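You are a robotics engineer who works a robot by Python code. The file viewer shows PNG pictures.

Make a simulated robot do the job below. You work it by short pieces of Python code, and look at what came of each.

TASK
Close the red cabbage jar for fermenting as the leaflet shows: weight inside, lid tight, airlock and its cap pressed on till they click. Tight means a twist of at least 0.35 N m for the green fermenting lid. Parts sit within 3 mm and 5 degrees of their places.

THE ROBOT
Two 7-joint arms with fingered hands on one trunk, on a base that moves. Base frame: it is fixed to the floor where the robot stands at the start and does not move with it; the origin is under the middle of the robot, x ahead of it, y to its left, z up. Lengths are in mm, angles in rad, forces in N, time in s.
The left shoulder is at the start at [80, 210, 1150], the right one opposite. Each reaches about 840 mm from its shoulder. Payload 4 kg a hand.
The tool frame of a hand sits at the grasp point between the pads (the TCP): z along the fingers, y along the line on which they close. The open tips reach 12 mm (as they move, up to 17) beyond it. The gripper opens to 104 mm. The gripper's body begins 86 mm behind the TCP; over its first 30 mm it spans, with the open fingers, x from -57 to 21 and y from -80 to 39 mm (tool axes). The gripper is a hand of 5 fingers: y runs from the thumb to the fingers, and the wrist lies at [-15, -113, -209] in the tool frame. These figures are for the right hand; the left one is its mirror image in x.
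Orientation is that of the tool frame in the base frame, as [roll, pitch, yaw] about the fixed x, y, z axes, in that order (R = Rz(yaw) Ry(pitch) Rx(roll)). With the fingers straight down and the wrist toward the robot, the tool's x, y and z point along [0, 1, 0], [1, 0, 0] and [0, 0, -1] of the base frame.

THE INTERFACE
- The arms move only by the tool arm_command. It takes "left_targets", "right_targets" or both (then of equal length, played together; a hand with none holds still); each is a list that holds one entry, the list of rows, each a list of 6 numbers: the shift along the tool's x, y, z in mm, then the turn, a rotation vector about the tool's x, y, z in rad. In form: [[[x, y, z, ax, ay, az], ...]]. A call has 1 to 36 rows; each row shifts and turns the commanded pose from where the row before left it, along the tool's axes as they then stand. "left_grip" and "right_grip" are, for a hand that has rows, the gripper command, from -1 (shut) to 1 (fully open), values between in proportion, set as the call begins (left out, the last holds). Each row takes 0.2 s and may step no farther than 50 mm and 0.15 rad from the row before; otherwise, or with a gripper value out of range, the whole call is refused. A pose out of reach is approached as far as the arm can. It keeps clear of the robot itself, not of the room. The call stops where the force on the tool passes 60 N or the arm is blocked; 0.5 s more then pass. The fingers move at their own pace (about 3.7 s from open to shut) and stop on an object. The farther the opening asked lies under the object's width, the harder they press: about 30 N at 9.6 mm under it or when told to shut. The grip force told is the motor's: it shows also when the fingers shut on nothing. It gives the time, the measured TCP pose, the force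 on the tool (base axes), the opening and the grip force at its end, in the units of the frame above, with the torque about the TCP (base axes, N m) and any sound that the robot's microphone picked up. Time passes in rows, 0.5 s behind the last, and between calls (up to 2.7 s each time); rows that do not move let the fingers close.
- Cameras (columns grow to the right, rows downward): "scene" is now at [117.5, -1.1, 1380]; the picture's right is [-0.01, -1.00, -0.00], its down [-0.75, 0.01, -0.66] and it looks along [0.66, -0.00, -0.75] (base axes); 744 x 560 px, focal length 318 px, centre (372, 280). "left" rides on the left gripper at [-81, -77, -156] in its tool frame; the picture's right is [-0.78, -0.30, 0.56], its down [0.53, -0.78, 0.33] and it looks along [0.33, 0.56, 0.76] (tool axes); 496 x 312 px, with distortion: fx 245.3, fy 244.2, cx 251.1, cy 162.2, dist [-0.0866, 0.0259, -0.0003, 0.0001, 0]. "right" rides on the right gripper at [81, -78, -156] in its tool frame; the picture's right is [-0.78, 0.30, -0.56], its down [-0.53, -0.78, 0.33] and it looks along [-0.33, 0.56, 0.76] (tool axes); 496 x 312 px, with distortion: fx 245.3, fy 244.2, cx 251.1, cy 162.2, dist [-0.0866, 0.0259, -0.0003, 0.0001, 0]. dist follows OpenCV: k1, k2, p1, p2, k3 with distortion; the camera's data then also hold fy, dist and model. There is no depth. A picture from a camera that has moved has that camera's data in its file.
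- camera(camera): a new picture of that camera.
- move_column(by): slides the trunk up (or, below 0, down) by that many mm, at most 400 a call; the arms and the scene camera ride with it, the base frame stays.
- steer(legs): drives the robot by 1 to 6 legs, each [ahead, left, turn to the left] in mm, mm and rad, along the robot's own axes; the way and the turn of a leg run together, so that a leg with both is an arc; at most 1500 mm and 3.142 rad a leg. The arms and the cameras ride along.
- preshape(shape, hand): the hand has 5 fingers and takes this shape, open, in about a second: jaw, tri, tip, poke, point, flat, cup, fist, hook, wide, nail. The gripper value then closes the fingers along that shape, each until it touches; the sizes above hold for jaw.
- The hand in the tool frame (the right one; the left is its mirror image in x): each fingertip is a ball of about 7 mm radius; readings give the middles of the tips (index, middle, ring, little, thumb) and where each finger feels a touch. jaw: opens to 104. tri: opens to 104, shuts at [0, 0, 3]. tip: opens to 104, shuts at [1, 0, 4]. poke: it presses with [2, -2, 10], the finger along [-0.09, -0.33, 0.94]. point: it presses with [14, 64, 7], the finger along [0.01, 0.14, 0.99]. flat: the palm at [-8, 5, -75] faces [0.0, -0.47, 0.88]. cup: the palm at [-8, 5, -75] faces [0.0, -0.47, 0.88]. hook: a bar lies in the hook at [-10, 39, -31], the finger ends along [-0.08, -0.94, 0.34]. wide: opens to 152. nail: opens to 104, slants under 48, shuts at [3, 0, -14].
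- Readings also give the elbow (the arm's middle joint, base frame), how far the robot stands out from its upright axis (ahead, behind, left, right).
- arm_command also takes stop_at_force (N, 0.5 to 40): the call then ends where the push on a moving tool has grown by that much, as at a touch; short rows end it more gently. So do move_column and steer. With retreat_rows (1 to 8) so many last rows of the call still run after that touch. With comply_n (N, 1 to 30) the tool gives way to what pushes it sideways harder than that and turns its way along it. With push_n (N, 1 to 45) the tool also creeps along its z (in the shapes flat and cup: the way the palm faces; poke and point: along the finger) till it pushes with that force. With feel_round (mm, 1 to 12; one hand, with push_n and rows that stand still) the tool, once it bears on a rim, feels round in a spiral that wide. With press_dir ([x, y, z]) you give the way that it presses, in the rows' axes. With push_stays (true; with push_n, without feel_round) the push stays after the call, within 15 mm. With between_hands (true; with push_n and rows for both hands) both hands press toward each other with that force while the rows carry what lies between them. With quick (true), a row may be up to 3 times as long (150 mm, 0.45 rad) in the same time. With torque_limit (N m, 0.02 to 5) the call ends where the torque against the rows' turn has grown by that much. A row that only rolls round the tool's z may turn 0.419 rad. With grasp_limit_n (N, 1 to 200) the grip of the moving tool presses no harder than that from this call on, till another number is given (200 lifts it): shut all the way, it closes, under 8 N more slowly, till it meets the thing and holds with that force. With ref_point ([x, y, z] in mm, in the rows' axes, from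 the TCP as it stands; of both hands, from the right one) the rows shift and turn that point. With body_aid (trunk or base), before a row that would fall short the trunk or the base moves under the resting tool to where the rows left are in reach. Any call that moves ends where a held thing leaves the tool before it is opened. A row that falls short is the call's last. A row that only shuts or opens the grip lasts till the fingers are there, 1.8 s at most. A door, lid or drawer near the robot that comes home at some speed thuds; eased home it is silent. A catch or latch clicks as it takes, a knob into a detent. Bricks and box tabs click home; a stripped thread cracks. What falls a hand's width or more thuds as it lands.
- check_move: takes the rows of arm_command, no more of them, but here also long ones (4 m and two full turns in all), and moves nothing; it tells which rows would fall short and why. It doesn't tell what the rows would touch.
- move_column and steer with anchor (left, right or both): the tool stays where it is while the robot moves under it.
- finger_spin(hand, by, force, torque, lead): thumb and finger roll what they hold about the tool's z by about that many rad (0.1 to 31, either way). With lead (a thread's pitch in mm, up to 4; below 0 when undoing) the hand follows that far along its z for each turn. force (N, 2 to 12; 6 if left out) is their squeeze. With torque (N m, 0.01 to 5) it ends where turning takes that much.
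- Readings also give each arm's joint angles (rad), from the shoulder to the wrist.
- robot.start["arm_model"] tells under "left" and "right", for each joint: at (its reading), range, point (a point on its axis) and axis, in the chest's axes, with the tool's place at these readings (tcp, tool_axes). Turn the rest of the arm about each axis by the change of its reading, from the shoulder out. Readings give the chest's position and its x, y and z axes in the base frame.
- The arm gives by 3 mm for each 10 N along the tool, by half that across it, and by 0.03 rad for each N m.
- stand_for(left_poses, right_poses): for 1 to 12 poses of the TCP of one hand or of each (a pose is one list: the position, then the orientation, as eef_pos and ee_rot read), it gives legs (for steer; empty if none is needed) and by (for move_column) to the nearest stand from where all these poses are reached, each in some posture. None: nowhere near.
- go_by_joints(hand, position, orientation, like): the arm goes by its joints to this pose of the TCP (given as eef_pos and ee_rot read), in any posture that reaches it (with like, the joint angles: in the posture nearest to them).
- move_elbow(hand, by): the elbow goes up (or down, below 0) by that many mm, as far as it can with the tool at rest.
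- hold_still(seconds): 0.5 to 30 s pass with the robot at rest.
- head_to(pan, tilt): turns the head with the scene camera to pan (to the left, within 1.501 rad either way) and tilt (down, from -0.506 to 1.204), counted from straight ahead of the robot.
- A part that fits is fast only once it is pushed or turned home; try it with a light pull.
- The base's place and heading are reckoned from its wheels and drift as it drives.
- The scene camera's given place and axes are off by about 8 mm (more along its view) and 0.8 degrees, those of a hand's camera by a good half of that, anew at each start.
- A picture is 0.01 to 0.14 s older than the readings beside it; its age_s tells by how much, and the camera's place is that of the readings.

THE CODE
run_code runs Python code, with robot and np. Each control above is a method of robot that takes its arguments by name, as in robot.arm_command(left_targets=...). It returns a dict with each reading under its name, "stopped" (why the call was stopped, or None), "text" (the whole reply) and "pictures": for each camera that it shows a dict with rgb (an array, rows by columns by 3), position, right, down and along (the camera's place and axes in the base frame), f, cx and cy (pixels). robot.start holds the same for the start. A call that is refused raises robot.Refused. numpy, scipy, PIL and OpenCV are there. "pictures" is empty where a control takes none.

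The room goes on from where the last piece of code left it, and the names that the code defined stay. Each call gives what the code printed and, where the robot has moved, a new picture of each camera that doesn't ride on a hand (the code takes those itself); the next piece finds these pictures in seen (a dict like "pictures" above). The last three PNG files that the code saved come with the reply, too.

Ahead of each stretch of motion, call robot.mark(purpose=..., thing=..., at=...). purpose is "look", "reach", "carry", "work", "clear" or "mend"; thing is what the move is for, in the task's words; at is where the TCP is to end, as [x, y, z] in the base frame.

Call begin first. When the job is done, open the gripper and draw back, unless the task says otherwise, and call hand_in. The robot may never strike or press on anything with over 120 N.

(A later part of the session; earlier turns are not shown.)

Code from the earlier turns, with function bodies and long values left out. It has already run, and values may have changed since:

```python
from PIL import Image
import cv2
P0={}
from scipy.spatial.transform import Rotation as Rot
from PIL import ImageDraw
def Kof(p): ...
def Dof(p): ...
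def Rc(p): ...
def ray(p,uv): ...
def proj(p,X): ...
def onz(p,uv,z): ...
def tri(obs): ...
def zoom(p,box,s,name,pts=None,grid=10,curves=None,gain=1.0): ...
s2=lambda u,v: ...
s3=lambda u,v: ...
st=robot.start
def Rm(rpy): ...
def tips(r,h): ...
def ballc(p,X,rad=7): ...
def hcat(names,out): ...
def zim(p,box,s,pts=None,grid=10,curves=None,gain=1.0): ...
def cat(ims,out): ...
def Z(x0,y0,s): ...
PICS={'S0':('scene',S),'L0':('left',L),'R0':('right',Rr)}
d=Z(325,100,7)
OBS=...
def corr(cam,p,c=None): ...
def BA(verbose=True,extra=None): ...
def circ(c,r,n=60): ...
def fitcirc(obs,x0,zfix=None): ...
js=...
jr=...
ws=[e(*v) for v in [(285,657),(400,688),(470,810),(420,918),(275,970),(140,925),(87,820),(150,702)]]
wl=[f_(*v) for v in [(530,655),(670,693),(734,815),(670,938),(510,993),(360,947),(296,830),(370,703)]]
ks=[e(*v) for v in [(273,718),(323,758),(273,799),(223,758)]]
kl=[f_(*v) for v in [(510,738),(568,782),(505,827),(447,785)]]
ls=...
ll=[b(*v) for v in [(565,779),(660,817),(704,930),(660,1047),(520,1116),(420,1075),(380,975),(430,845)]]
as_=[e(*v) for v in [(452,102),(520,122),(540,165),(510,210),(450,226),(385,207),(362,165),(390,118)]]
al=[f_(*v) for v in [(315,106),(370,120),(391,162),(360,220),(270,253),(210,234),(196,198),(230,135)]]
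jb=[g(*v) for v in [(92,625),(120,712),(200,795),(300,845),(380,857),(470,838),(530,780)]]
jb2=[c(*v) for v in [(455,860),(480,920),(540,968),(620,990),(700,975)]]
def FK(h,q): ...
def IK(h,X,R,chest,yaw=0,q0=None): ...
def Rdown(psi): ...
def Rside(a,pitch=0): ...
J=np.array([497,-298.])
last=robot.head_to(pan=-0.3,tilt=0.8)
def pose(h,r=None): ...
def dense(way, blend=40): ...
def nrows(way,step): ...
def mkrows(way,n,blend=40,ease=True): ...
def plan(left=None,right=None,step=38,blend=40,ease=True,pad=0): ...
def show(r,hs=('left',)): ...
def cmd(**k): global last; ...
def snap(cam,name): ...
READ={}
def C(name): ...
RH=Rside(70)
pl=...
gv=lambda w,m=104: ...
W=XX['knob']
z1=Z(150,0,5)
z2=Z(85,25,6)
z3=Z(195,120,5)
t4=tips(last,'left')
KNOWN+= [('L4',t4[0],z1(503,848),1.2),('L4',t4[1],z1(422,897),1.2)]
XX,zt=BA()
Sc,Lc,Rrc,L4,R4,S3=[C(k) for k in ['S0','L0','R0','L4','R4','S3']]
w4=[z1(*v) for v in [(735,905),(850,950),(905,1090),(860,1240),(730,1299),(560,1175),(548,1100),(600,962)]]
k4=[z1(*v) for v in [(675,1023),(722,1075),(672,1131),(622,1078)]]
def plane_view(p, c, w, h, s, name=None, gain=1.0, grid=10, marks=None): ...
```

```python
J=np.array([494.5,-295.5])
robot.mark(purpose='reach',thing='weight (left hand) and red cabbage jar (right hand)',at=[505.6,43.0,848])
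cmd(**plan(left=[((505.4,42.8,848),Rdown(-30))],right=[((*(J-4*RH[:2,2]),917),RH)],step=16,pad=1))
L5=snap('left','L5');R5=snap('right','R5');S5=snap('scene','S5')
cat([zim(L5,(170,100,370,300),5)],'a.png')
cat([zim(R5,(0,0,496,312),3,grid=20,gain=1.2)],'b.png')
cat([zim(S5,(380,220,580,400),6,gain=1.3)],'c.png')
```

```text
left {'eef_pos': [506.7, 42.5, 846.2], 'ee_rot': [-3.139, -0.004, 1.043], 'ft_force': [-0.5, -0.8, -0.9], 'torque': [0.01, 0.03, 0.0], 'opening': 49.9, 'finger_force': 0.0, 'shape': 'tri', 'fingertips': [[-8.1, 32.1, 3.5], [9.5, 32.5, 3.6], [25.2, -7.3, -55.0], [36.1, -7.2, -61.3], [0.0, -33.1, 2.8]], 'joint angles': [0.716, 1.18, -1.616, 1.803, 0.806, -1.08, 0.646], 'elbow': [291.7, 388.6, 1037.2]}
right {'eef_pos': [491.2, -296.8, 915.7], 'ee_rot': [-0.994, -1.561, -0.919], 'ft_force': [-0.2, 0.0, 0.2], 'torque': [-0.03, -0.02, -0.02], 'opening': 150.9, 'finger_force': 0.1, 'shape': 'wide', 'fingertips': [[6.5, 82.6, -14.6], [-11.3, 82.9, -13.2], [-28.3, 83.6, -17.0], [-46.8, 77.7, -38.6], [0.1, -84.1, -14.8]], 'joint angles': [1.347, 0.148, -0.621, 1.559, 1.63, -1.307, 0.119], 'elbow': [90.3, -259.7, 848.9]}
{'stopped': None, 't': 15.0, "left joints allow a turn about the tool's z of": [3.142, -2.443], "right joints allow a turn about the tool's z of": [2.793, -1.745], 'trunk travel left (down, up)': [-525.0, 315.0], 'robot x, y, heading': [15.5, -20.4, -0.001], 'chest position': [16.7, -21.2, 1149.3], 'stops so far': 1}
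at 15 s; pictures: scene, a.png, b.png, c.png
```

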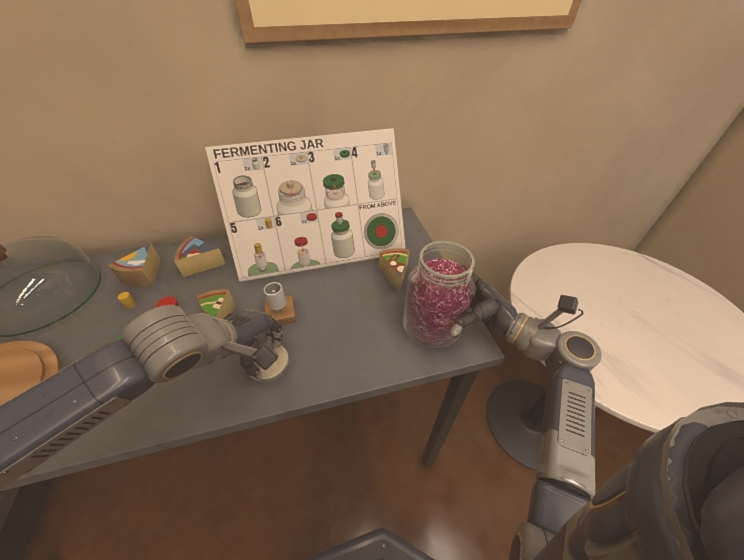

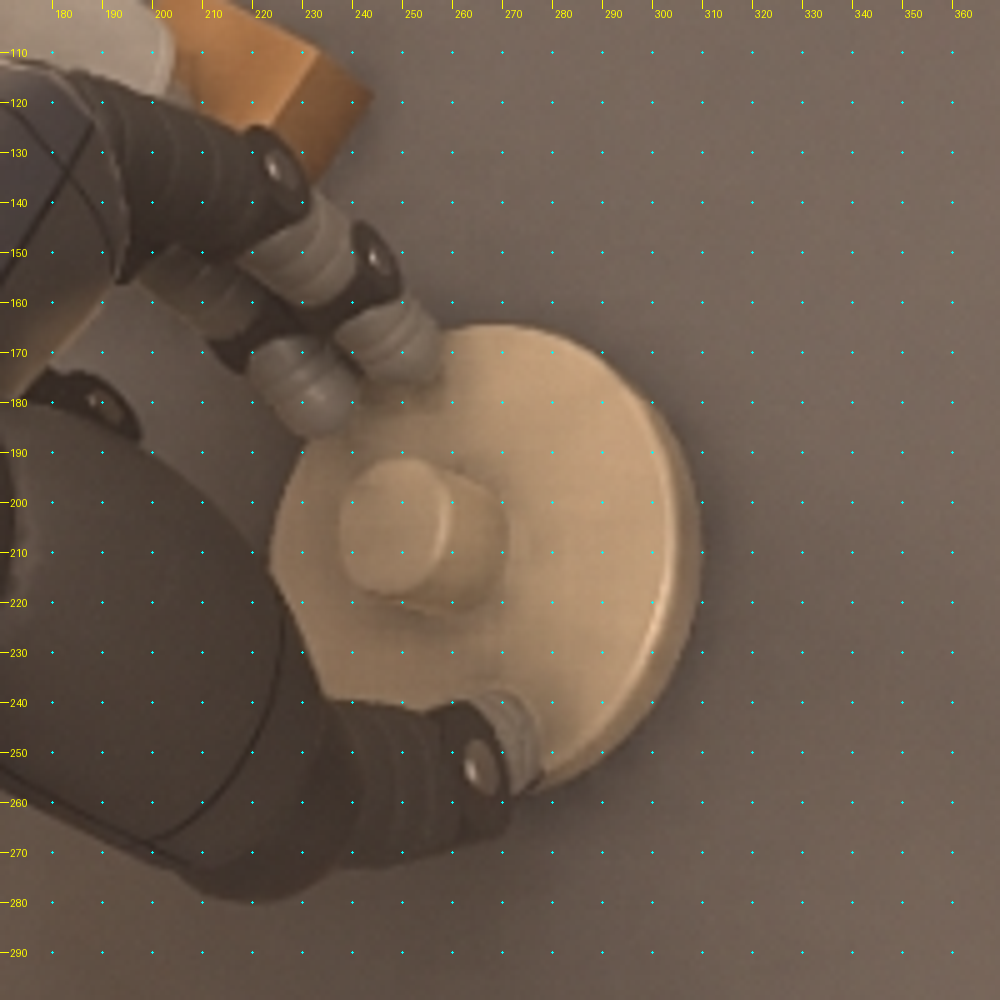

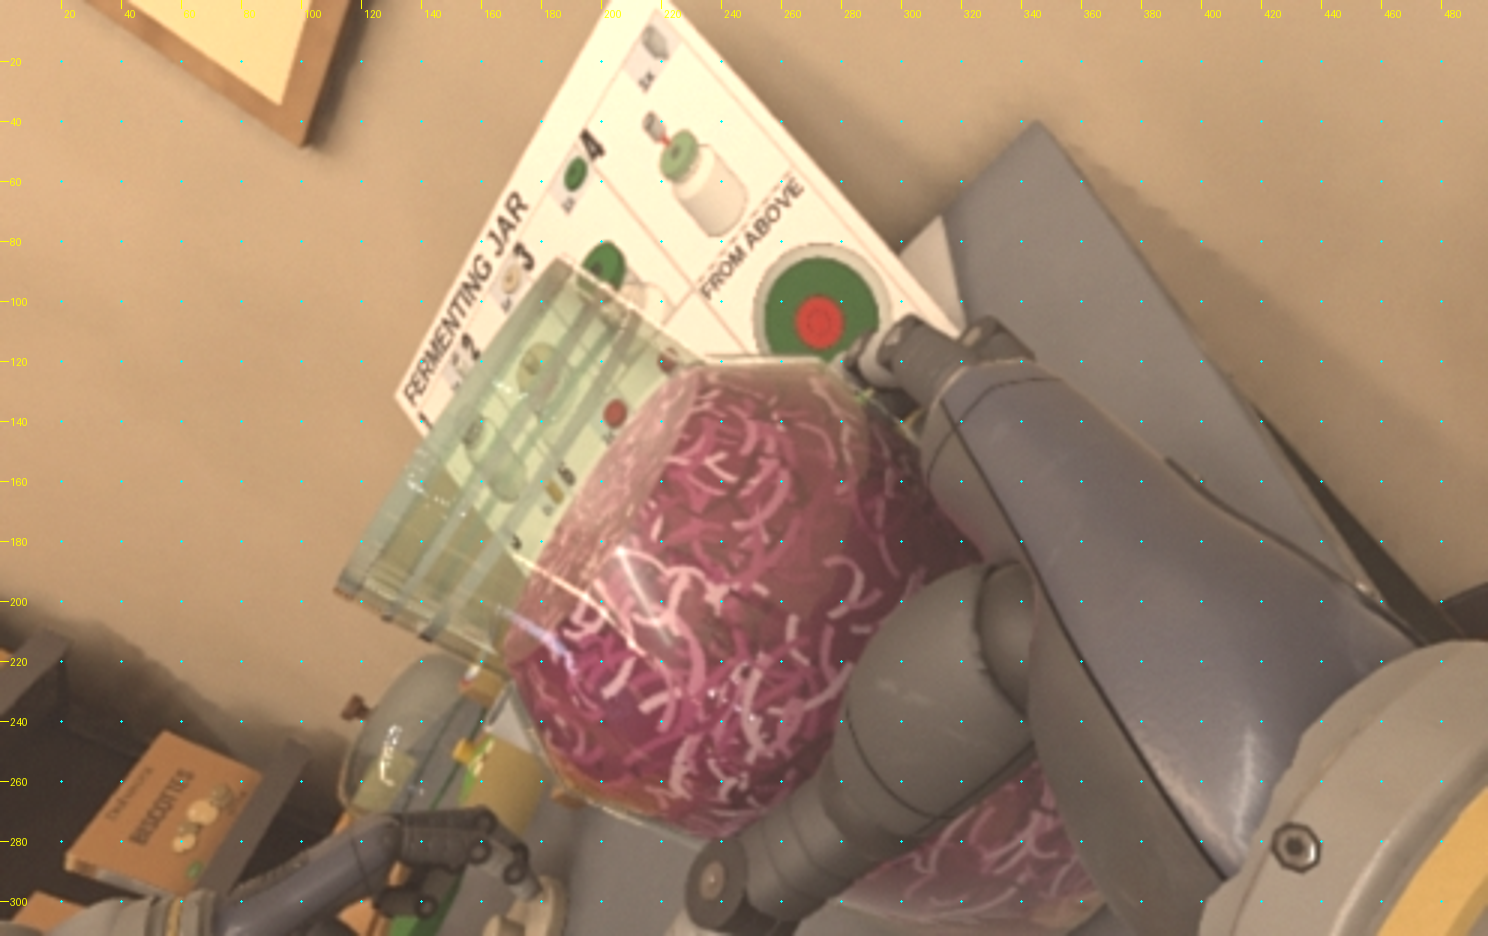

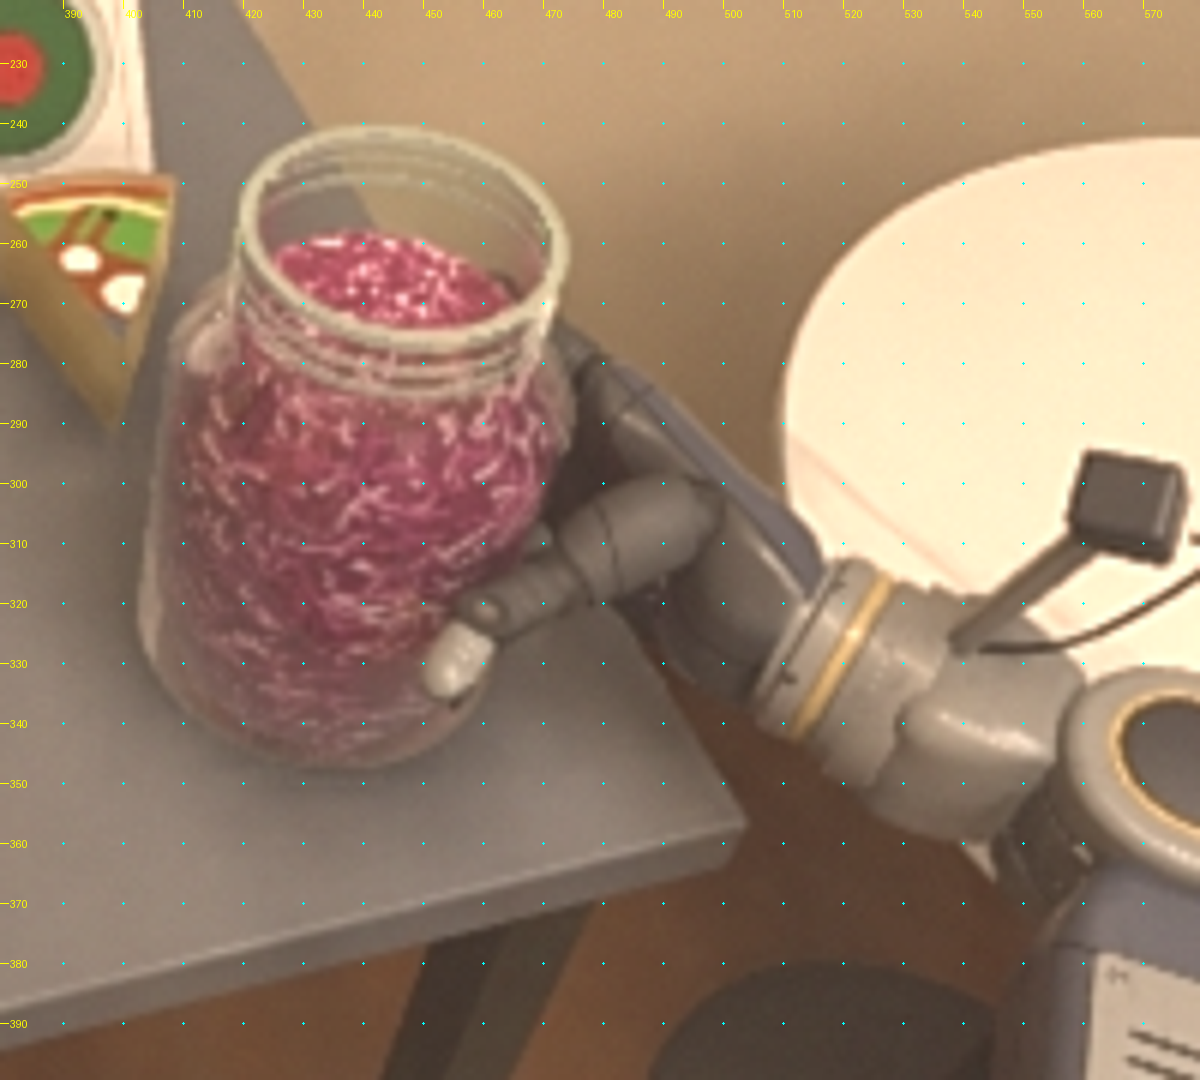

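```python
z5=Z(170,100,5)
k5=[z5(*v) for v in [(405,459),(440,478),(451,520),(432,575),(388,594),(350,572),(339,528),(358,478)]]
w5=[z5(*v) for v in [(495,323),(600,365),(660,450),(678,545),(655,660),(590,742),(270,555),(285,478)]]
print('knob',fitcirc([(L5,k5),(L4,k4),(Lc,kl)],[510,40,850,10]),fitcirc([(L5,k5)],[510,40,850,10],851.6))
print('disc',fitcirc([(L5,w5),(L4,w4),(Lc,wl)],[510,40,835,39]),fitcirc([(L5,w5)],[510,40,850,39],835))
cat([plane_view(R5,(*J,970),80,70,7),plane_view(L5,(505.6,43,840),50,50,7)],'a.png')
```

```text
knob (array([506.473,  42.891, 849.211,  10.501]), np.float64(1.1947129005918224)) (array([504.362,  42.155, 851.6  ,  10.497]), np.float64(0.3970509193516385))
disc (array([505.18 ,  43.043, 833.863,  39.061]), np.float64(1.3017435261914088)) (array([503.89 ,  42.838, 835.   ,  38.965]), np.float64(0.5994633002574332))
plane right [ 0.686 -0.727  0.   ] cam [ 361. -422. 1003.] dist 184.0
plane right [ 0.275 -0.961  0.   ] cam [ 396.   12. 1003.] dist 114.0
at 15 s; pictures: a.png
```

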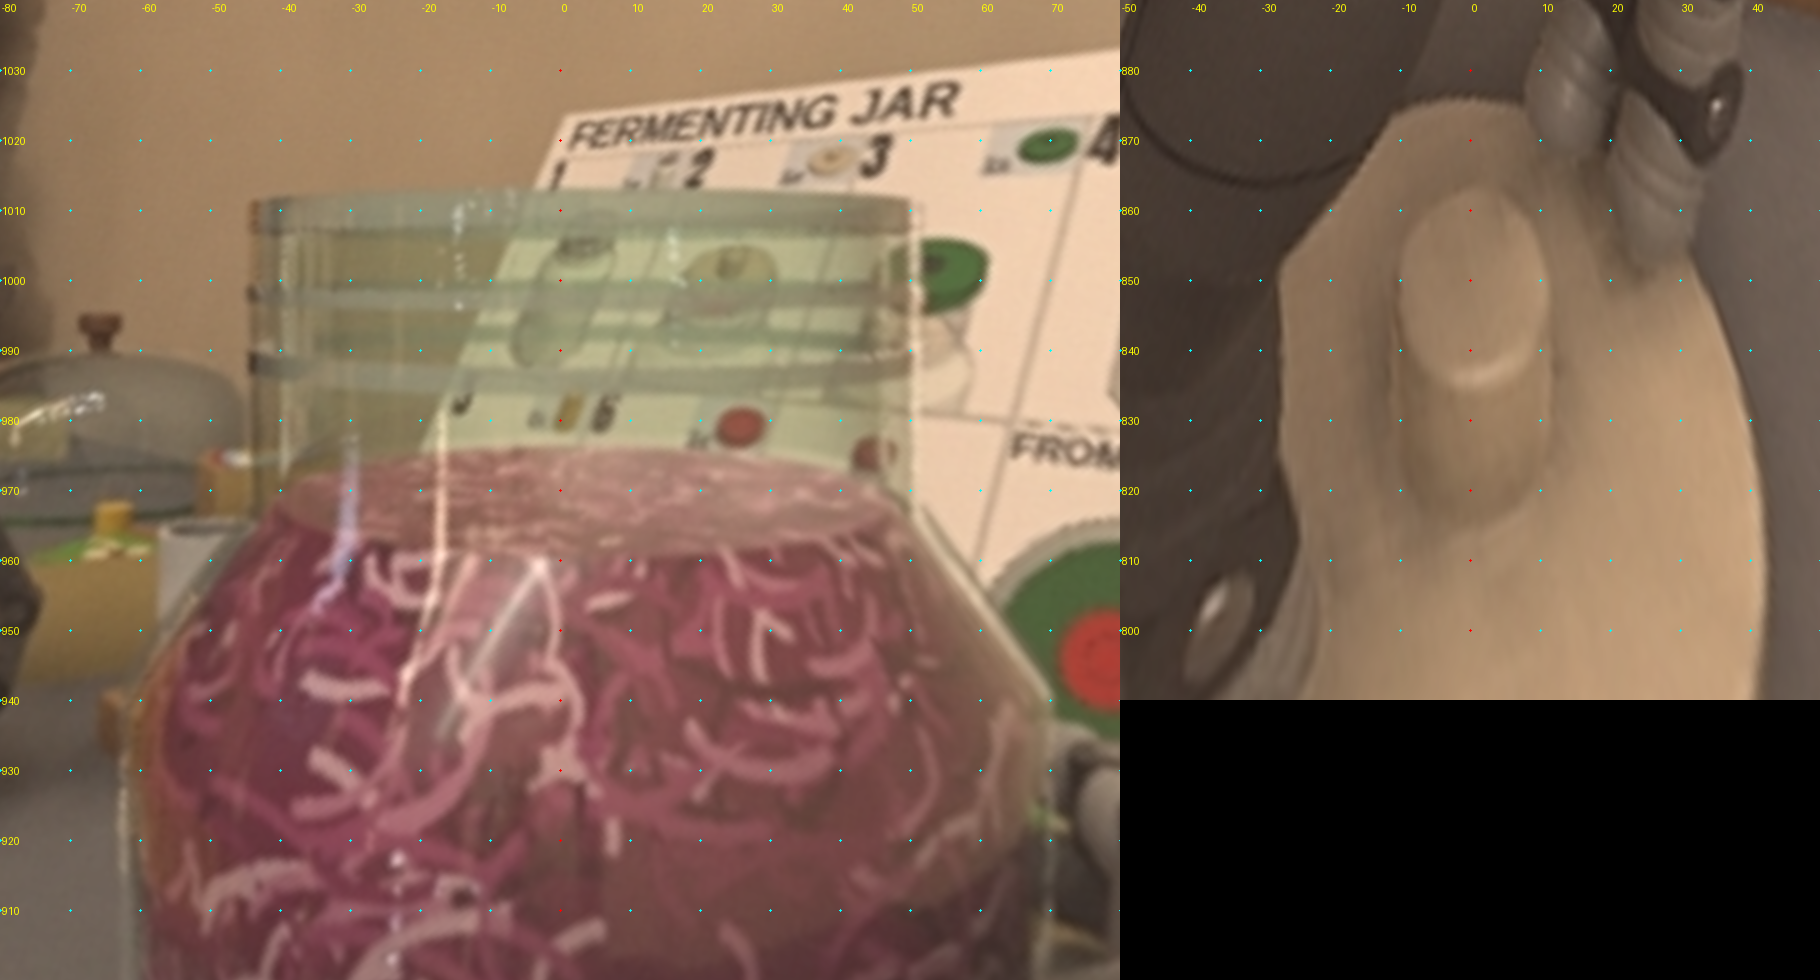

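```python
z6=Z(0,0,3)
for n,v in {'l4':(675,152),'fa':(819,322),'tBR*':(1039,118),'l6i':(615,413),'lTL':(393,398),'lx':(696,291)}.items():
    OBS[n]['R5']=z6(*v);print(n,np.array(z6(*v))-proj(R5,XX[n])[0])
for n,v in {'knob':(395,526),'b2':(322,49),'b2b*':(375,94)}.items():
    OBS[n]['L5']=z5(*v);print(n,np.array(z5(*v))-proj(L5,XX[n])[0])
for k in ['R4','R5','L4','L5']:
    h=PICS[k][0];X,R=pose(h,READ[k]);p=PICS[k][1]
    print(k,R.T@(p['position']-X),R.T@p['along'],R.T@p['right'],p['age_s'])
print(last['text'])
```

```text
l4 [ 1.597 -0.846]
fa [ 1.837 -0.923]
tBR* [ 2.657 -1.371]
l6i [ 1.05  -0.841]
lTL [ 1.056 -0.097]
lx [2.46  0.288]
knob [ 1.973 -0.08 ]
b2 [ 0.656 -0.837]
b2b* [ 0.875 -0.938]
R4 [  81.333  -78.948 -153.486] [-0.334  0.553  0.763] [-0.776  0.298 -0.556] 0.041
R5 [  81.309  -76.538 -156.102] [-0.333  0.556  0.762] [-0.775  0.298 -0.557] 0.036
L4 [ -80.16   -76.857 -154.841] [0.336 0.552 0.763] [-0.776 -0.297  0.556] 0.046
L5 [ -81.061  -78.376 -155.823] [0.333 0.556 0.762] [-0.777 -0.296  0.556] 0.04
t: 15.0
left_eef_pos: [506.7, 42.5, 846.2]
left_ee_rot: [-3.139, -0.004, 1.043]
left_ft_force: [-0.5, -0.8, -0.9]
left_torque: [0.01, 0.03, 0.0]
left_opening: 49.9
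left_finger_force: 0.0
left_shape: tri
left_fingertips: [[-8.1, 32.1, 3.5], [9.5, 32.5, 3.6], [25.2, -7.3, -55.0], [36.1, -7.2, -61.3], [0.0, -33.1, 2.8]]
left_joint angles: [0.716, 1.18, -1.616, 1.803, 0.806, -1.08, 0.646]
left_elbow: [291.7, 388.6, 1037.2]
right_eef_pos: [491.2, -296.8, 915.7]
right_ee_rot: [-0.994, -1.561, -0.919]
right_ft_force: [-0.2, 0.0, 0.2]
right_torque: [-0.03, -0.02, -0.02]
right_opening: 150.9
right_finger_force: 0.1
right_shape: wide
right_fingertips: [[6.5, 82.6, -14.6], [-11.3, 82.9, -13.2], [-28.3, 83.6, -17.0], [-46.8, 77.7, -38.6], [0.1, -84.1, -14.8]]
right_joint angles: [1.347, 0.148, -0.621, 1.559, 1.63, -1.307, 0.119]
right_elbow: [90.3, -259.7, 848.9]
left joints allow a turn about the tool's z of: [3.142, -2.443]
right joints allow a turn about the tool's z of: [2.793, -1.745]
trunk travel left (down, up): [-525.0, 315.0]
robot x, y, heading: [15.5, -20.4, -0.001]
stands out: [561.0, 270.0, 475.0, 486.0]
chest position: [16.7, -21.2, 1149.3]
chest axes: [[1.0, -0.0002, -0.0022], [0.0002, 1.0, 0.0002], [0.0022, -0.0002, 1.0]]
head pan, tilt: [-0.3, 0.798]
stops so far: 1
at 15 s; pictures: none, as the robot has not moved
```

```python
OBS['lx'].pop('R5')
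XX,zt=BA()
Sc,Lc,Rrc,L4,R4,S3,L5,R5,S5=[C(k) for k in ['S0','L0','R0','L4','R4','S3','L5','R5','S5']]
print('knob',fitcirc([(L5,k5),(L4,k4),(Lc,kl)],[510,40,850,10]))
print('disc',fitcirc([(L5,w5),(L4,w4),(Lc,wl)],[510,40,835,39]))
print('jar rim',fitcirc([(Sc,js),(Rrc,jr)],[490,-300,1000,45]))
cat([plane_view(R4,(*J,990),60,40,5),plane_view(R5,(*J,990),60,40,5),plane_view(S5,(*J,1000),60,70,5)],'a.png')
```

```text
c1a [845.3 367.  869. ] [ 0.1 -0.1  0.   0.2]
c1b* [800.7 287.9 819.3] [-0.2  0.1  0.1 -0.3]
c2a* [810.3 221.8 819.6] [ 0.2  0.1 -0.2  0.1]
c2b* [829.8 122.9 819.5] [ 0.1  0.  -0.1  0.1]
c2c [830.1 122.8 871.7] [-0.   0.1 -0.  -0.1]
c3a [680.4 165.2 871.9] [ 0.2 -0.3  0.   0.3]
c3b* [587.5 132.3 819.2] [ 0.2 -0.9  0.2  0.7]
c3c [645.2 119.7 872.9] [-0.  0. -0. -0.]
float [754.3 327.8 848.4] [-0.1  0.1 -0.  -0.1]
cap [721.1 246.1 829.5] [ 0. -0.  0.  0.]
grom [603.8 297.6 839.9] [-0.   0.   0.  -0.1]
lBL* [752.1  90.3 819.6] [ 0.2  0.1 -0.1 -0.1 -0.1  0.1]
knob [506.9  42.9 848.6] [-0.1  0.2 -0.2  0.2  1.  -0.5 -0.5  0.3 -0.6 -0.1]
pipe [622.9   6.1 894.1] [ 0.3  0.2 -0.1  0.  -0.  -0.1 -0.1 -0.1]
b1 [591.9  38.  842.5] [ 0.  -0.1  0.   0.1]
b2 [591.6 -22.8 838.8] [ 0.1 -0.1  0.  -0.2 -0.  -0.   0.5 -0.3 -0.2 -0.2 -0.2  0.4]
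b3 [652.1 -24.9 838.8] [ 0.1  0.1  0.1 -0.3  0.4 -0.1 -0.4 -0.1]
b4 [652.1  35.6 841.1] [-0.  0. -0. -0.]
b2b* [591.7 -22.2 819.6] [-0.  -0.4  0.   0.2  0.1  0.2  0.4 -0.5 -0.3  0.5]
b1b* [594.4  37.5 819.6] [ 0.2 -0.1 -0.1  0.2]
fa [ 761.3 -272.   882.2] [ 0.2 -0.2  0.1  0.1  0.8 -0.3 -0.1  0.2 -0.8  0.4]
lTR [ 874.2 -336.1 1087.1] [ 0.2 -0.  -0.1 -0.  -0.  -0.3 -0.3  0.2]
l6 [776.2 -70.9 886.2] [ 0.1  0.1 -0.  -0.  -0.1 -0.6  0.2  0.1 -0.3  0.1]
l7 [ 793.2 -173.   931.4] [ 0.3  0.1 -0.1 -0.3  0.2  0.  -0.   0.1]
l4 [ 831.1 -275.3 1003.4] [ 0.1 -0.   0.1  0.1  0.7 -0.3 -0.1  0.1 -0.8  0.2]
lx [ 799.2 -223.3  947.5] [ 0.4  0.2 -0.2 -0.2  0.2  0.1 -0.1 -0.2]
egg [ 649.2 -263.1  873.8] [ 0.3  0.  -0.3 -0.1  0.1 -0.  -0.1 -0.1]
tFR* [ 383.8 -401.5  819. ] [-0.1 -0.9 -0.2  0.9]
tBR* [ 929.2 -428.5  819.6] [ 0.3  0.3  0.1  0.   1.3 -0.4 -0.  -0.2 -1.3  0.7]
l6i [ 801.  -108.1  933.6] [-0.2 -0.3  0.9 -0.2 -0.3  0.2  0.1  0.  -0.2  0.5]
lTL [ 896.2   82.2 1086.5] [ 0.4 -0.3 -0.2  0.1  0.1  0.2 -0.5 -0.1]
known S0 [0.403 0.483]
known S0 [0.583 1.47 ]
known S0 [-0.097 -0.586]
known S0 [0.473 0.493]
known S0 [-0.857 -0.081]
known L0 [-0.467  1.469]
known L0 [-0.227  1.034]
known L0 [-0.225  1.701]
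known L0 [-0.733  0.213]
known R0 [ 0.54  -0.626]
known R0 [-0.229  0.318]
known R0 [ 0.175 -0.11 ]
known R0 [-1.473 -1.34 ]
known L4 [-0.729 -1.09 ]
known L4 [-0.359 -0.587]
{'scene': (array([ 0.7, -2.9, 20.6]), array([0.23, 0.3 , 0.23])), 'left': (array([ 0.3,  1.2, -1. ]), array([ 0.09,  0.27, -0.08])), 'right': (array([-3.3, -0.2, -6.4]), array([0.41, 0.09, 0.13]))} table 819.4539890019847
knob (array([506.849,  42.839, 848.996,  10.454]), np.float64(1.267606657372843))
disc (array([505.588,  42.997, 833.614,  38.927]), np.float64(1.159197048323378))
jar rim (array([ 496.484, -297.669, 1009.875,   46.725]), np.float64(3.16979553359176))
plane right [ 0.806 -0.592  0.   ] cam [ 325. -526. 1004.] dist 286.0
plane right [ 0.686 -0.728  0.   ] cam [ 362. -420. 1002.] dist 182.0
plane right [-0.572 -0.82   0.   ] cam [ 146.  -53. 1371.] dist 424.0
at 15 s; pictures: a.png
```

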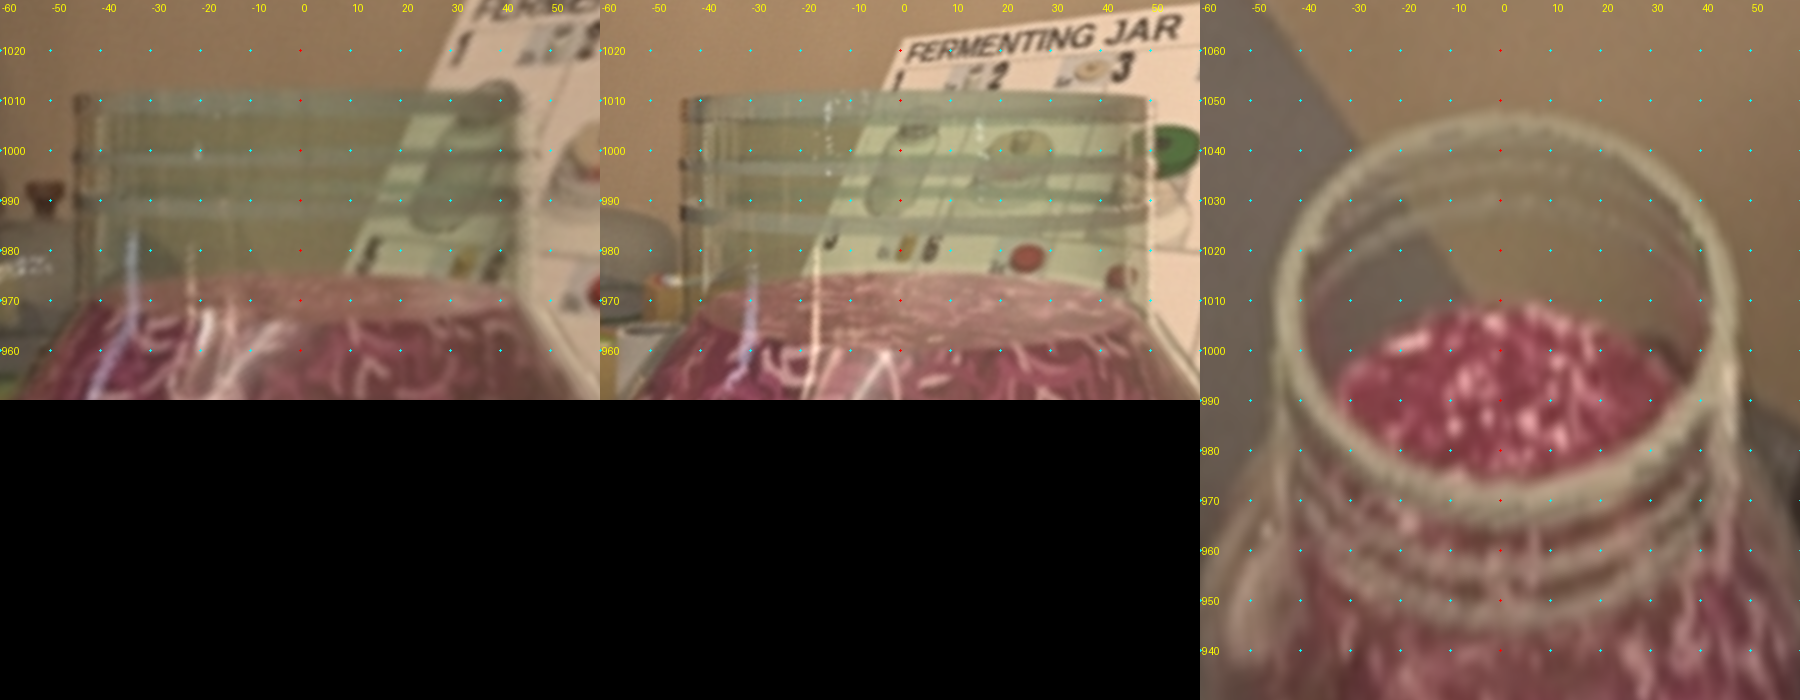

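```python
Z6=[0.]*6
cmd(left_targets=[[Z6]*9],right_targets=[[[0,1.7,1,0,0,0]]*2+[Z6]*7],left_grip=-1,right_grip=-1,grasp_limit_n=25)
L6=snap('left','L6');R6=snap('right','R6');S6=snap('scene','S6')
cat([zim(L6,(170,100,370,300),4),zim(S6,(380,220,580,400),4,gain=1.3)],'a.png')
```

```text
left {'eef_pos': [506.5, 41.5, 846.4], 'ee_rot': [-3.139, -0.004, 1.043], 'ft_force': [0.3, 0.0, 0.8], 'mean force': [0.11, 0.0, 0.04], 'torque': [-0.02, -0.01, -0.02], 'opening': 12.2, 'finger_force': 17.6, 'shape': 'tri', 'fingertips': [[-8.4, 10.8, 4.1], [7.7, 13.4, 4.2], [24.2, -7.1, -60.8], [36.0, -7.8, -66.9], [0.2, -14.6, 3.2]], 'touch': [[-4.3, 7.4, 3.4], [6.1, 8.4, 3.9], None, None, [-0.5, -11.6, 2.6]], 'joint angles': [0.716, 1.182, -1.616, 1.806, 0.806, -1.082, 0.648], 'elbow': [291.7, 388.6, 1037.2]}
right {'eef_pos': [495.5, -301.4, 916.9], 'ee_rot': [-0.003, -1.567, -1.915], 'ft_force': [2.7, -7.2, 0.6], 'mean force': [1.45, -3.8, -0.02], 'torque': [-0.19, -0.15, 0.09], 'opening': 133.0, 'finger_force': 5.0, 'shape': 'wide', 'fingertips': [[5.2, 68.5, -3.5], [-11.0, 67.3, -1.0], [-28.6, 66.0, -3.3], [-44.0, 63.2, -22.4], [-0.5, -81.3, -12.3]], 'touch': [[7.3, 54.4, -21.8], [-10.9, 60.2, -0.4], [-27.7, 60.8, -2.7], [-45.8, 46.0, -36.9], [-2.2, -50.5, -32.0]], 'joint angles': [1.339, 0.166, -0.623, 1.546, 1.641, -1.292, 0.112], 'elbow': [92.3, -265.9, 848.6]}
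{'stopped': None, 't': 17.2, "left joints allow a turn about the tool's z of": [3.142, -2.443], "right joints allow a turn about the tool's z of": [2.793, -1.745], 'trunk travel left (down, up)': [-525.0, 315.0], 'robot x, y, heading': [15.6, -20.4, -0.001], 'chest position': [17.2, -21.9, 1148.8], 'stops so far': 1}
at 17 s; pictures: scene, a.png
```

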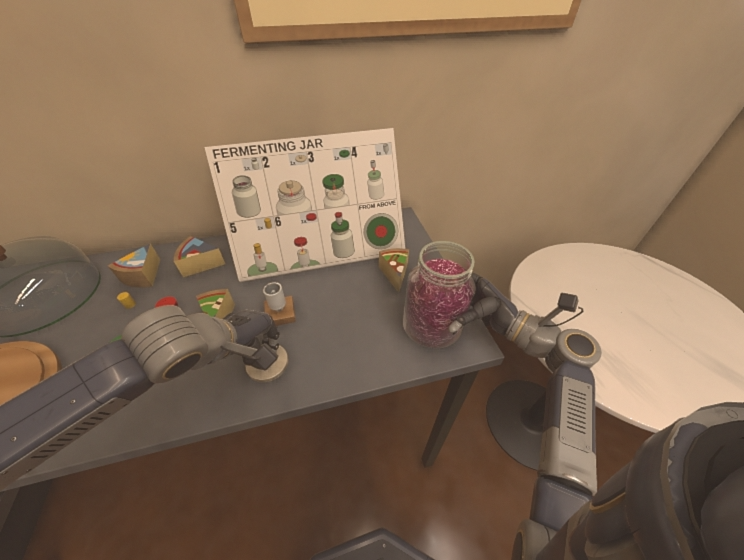

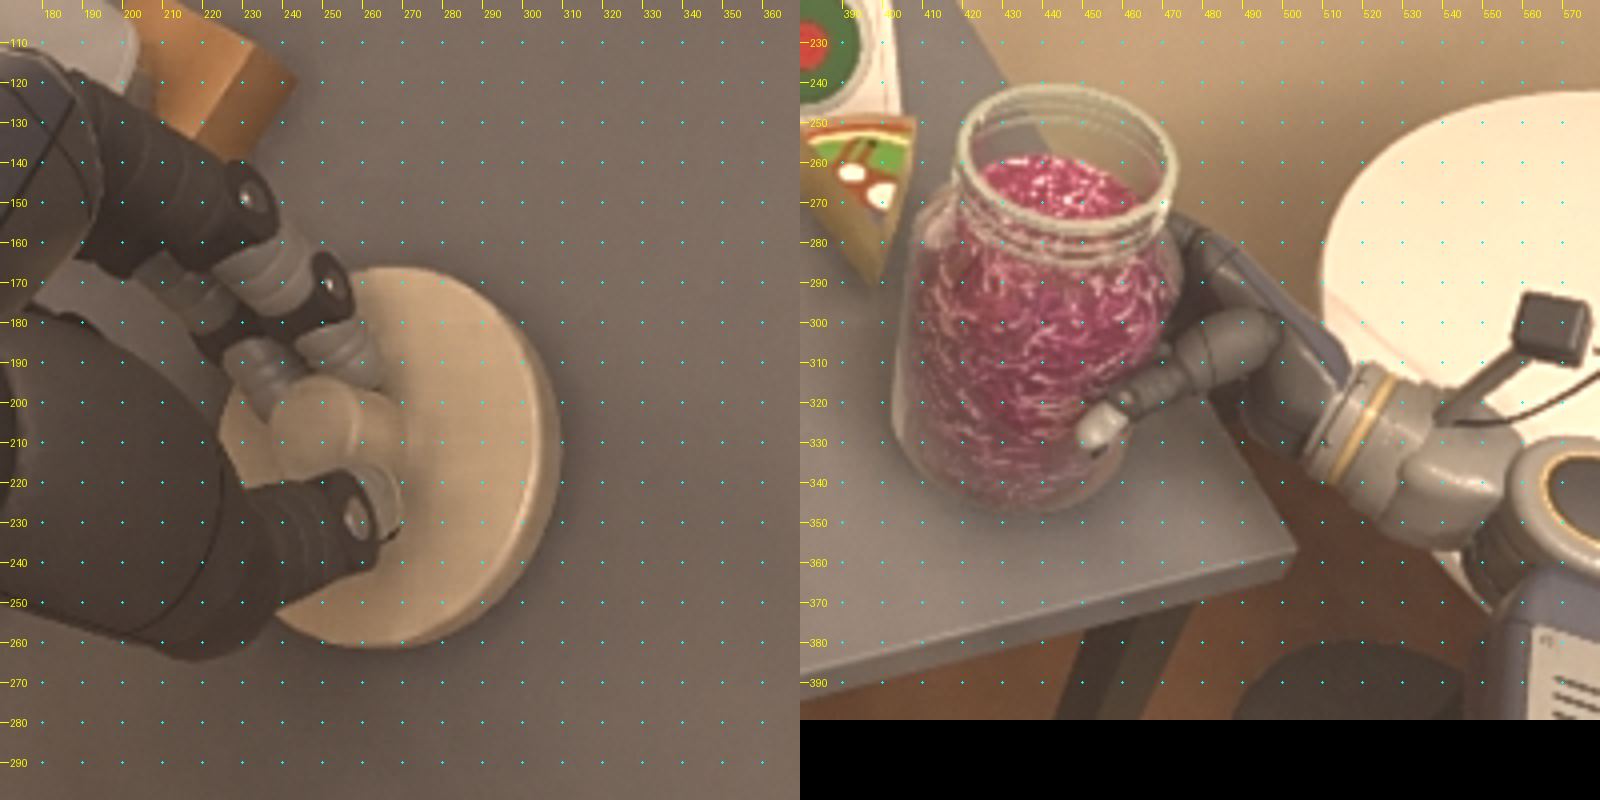

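```python
CAMT={'left':np.array([-81,-77.4,-155.6]),'right':np.array([81,-77.6,-155.6])}
CAMR={}
for h,ks_ in [('left',['L4','L5','L6']),('right',['R4','R5','R6'])]:
    CAMR[h]=Rot.from_matrix([Rm(READ[k][h+'_ee_rot']).T@Rc(PICS[k][1]) for k in ks_]+[Rm(st[h+'_ee_rot']).T@Rc(P0[h])]).mean().as_matrix()
def tcp_of(h,p):
    R=Rc(p)@CAMR[h].T;return np.array(p['position'])-R@CAMT[h],R
def pose(h,r=None):
    if r is not None: return np.array(r[h+'_eef_pos'],float),Rm(r[h+'_ee_rot'])
    return tcp_of(h,robot.camera(camera=h)['pictures'][h])
def T(name): return tcp_of(*PICS[name])
X,R=pose('left');print(X,pose('right')[0])
J=np.array([495.3,-296.8])
pl=plan(left=[((X[0],X[1],930),Rdown(-30)),((500,-100,1075),Rdown(-40)),((*J,1075),Rdown(-50)),((*J,1048),Rdown(-50))],blend=60,pad=2)
print(robot.check_move(**pl)['text'])
robot.mark(purpose='carry',thing='weight',at=[495.3,-296.8,998])
cmd(**pl);show(last,['right'])
L7=snap('left','L7');R7=snap('right','R7');S7=snap('scene','S7');print(T('L7')[0],T('R7')[0])
cat([zim(L7,(190,130,350,300),6)],'a.png')
cat([plane_view(R7,(*J,1015),60,50,7),plane_view(S7,(*J,1015),60,70,7)],'b.png')
```

```text
[506.111  43.108 847.808] [ 495.946 -301.708  917.29 ]
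every row is in reach
left fingertips at the last pose, as now bent (base frame): [[497.0, -311.0, 1045.0], [511.0, -301.0, 1045.0], [511.0, -275.0, 1110.0], [519.0, -267.0, 1116.0], [487.0, -285.0, 1046.0]]
left {'eef_pos': [495.7, -297.5, 1047.5], 'ee_rot': [-3.14, 0.001, 0.699], 'ft_force': [-0.1, 0.2, 0.1], 'mean force': [0.05, 0.0, -1.66], 'torque': [0.01, -0.01, 0.01], 'opening': 6.1, 'finger_force': 25.2, 'shape': 'tri', 'fingertips': [[-5.1, 4.6, 2.9], [9.9, -7.7, -7.8], [24.7, -4.5, -65.6], [36.4, -5.8, -71.1], [-4.0, -4.0, -0.3]], 'joint angles': [-0.415, 1.682, -1.307, 0.883, 1.222, -1.25, 0.436], 'elbow': [374.7, 87.1, 1178.2]}
{'stopped': None, 't': 21.8, "left joints allow a turn about the tool's z of": [0.873, -1.047], 'trunk travel left (down, up)': [-525.0, 315.0], 'robot x, y, heading': [15.5, -20.4, -0.001], 'chest position': [17.4, -23.8, 1148.6], 'stops so far': 1}
right {'eef_pos': [495.3, -301.2, 916.8], 'ee_rot': [-0.003, -1.567, -1.914], 'ft_force': [3.5, -5.1, 1.0], 'mean force': [3.02, -5.19, 0.15], 'torque': [-0.09, -0.15, 0.1], 'opening': 135.0, 'finger_force': 4.9, 'shape': 'wide', 'fingertips': [[5.8, 67.4, -3.5], [-11.0, 67.3, -1.0], [-28.6, 66.0, -3.3], [-42.8, 64.2, -24.0], [0.4, -81.6, -13.8]], 'touch': [[6.1, 59.9, -8.7], [-11.2, 61.0, -0.4], [-27.4, 61.9, -3.5], [-45.5, 45.4, -36.4], [-1.7, -50.8, -31.8]], 'joint angles': [1.339, 0.162, -0.623, 1.55, 1.639, -1.292, 0.113], 'elbow': [92.4, -265.4, 849.9]}
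{'stopped': None, 't': 21.8, "left joints allow a turn about the tool's z of": [0.873, -1.047], 'trunk travel left (down, up)': [-525.0, 315.0], 'robot x, y, heading': [15.5, -20.4, -0.001], 'chest position': [17.4, -23.8, 1148.6], 'stops so far': 1}
[ 496.714 -296.448 1048.981] [ 495.731 -301.536  917.223]
plane right [ 0.694 -0.72   0.   ] cam [ 364. -423. 1002.] dist 182.0
plane right [-0.569 -0.822  0.   ] cam [ 147.  -56. 1371.] dist 423.0
at 22 s; pictures: scene, a.png, b.png
```

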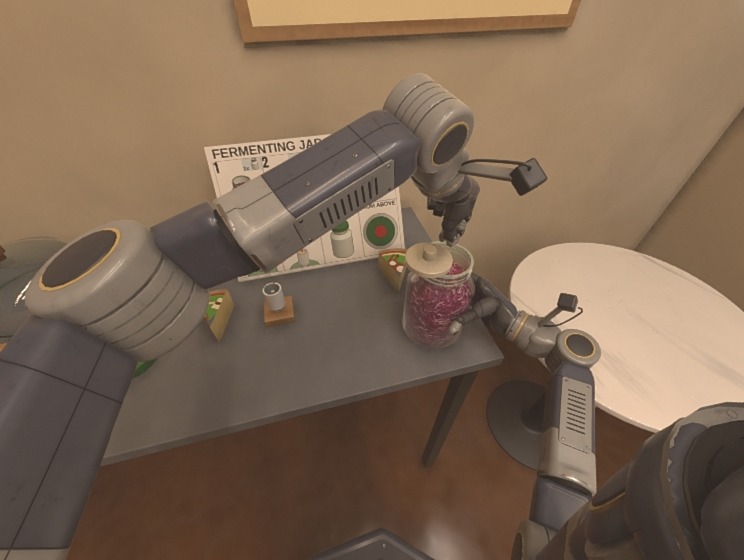

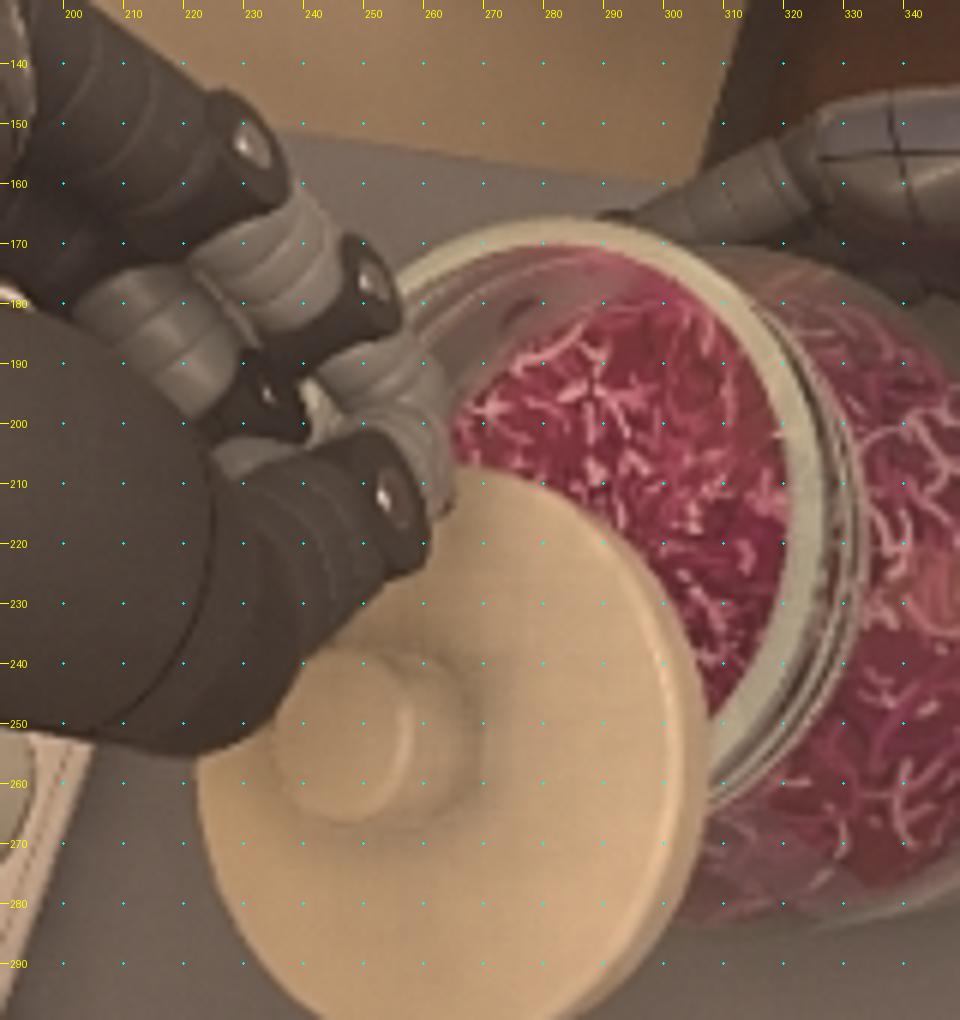

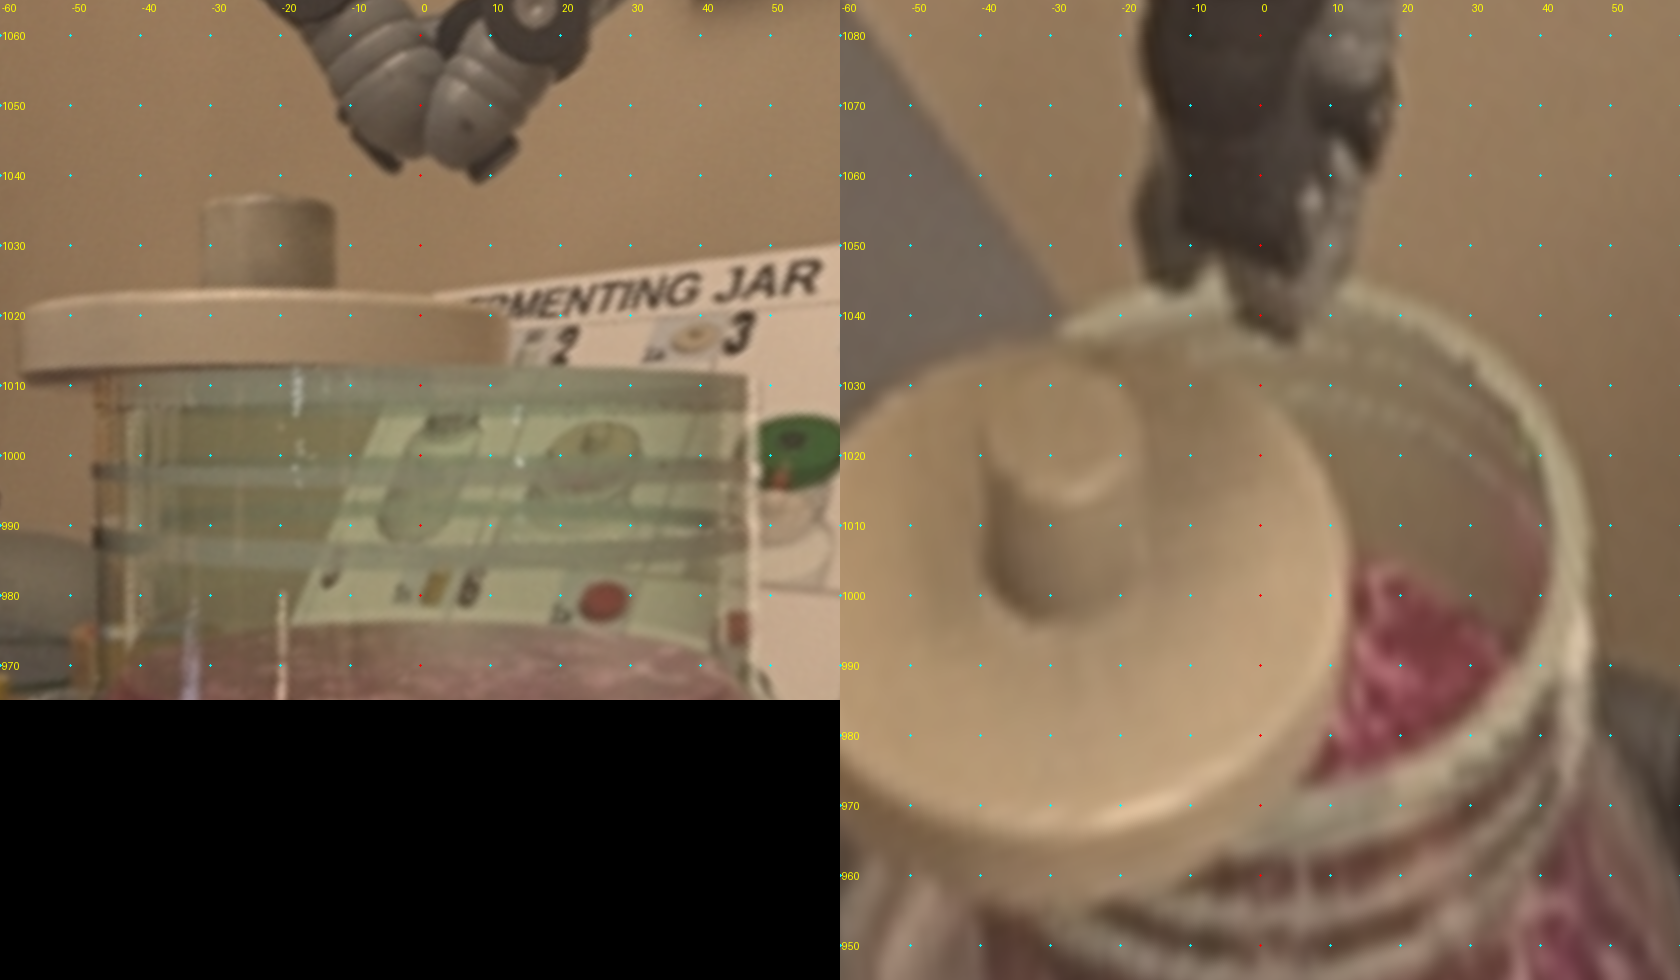

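```python
L8=snap('left','L8');R8=snap('right','R8');S8=snap('scene','S8')
print('change',np.abs(cv2.GaussianBlur(L8['rgb'],(5,5),0).astype(int)-cv2.GaussianBlur(L7['rgb'],(5,5),0)).max())
z7=Z(190,130,6)
rim7=[z7(*v) for v in [(400,268),(470,230),(560,215),(660,232),(745,295),(805,390),(825,490),(812,600),(770,700),(715,770)]]
k7=[z7(*v) for v in [(345,648),(395,675),(412,735),(395,795),(345,822),(295,800),(272,745)]]
d7=[z7(*v) for v in [(470,467),(570,505),(650,605),(682,750),(655,875),(590,968),(198,780),(225,895),(310,1010)]]
print('rim',fitcirc([(L7,rim7)],[*J,1010,45],1010.5))
print('knob',fitcirc([(L7,k7)],[510,-270,1040,10],1040.3))
print('disc',fitcirc([(L7,d7)],[510,-270,1024,39],1024))
cat([zim(L8,(190,130,350,312),5),plane_view(R8,(*J,1015),70,50,6)],'a.png')
```

```text
change 34
rim (array([ 496.121, -296.036, 1010.5  ,   47.153]), np.float64(0.2972771574133546))
knob (array([ 495.047, -261.431, 1040.3  ,   10.929]), np.float64(0.2800462592682731))
disc (array([ 494.154, -262.03 , 1024.   ,   38.573]), np.float64(0.8868940455193908))
plane right [ 0.694 -0.72   0.   ] cam [ 364. -423. 1002.] dist 182.0
at 22 s; pictures: a.png
```

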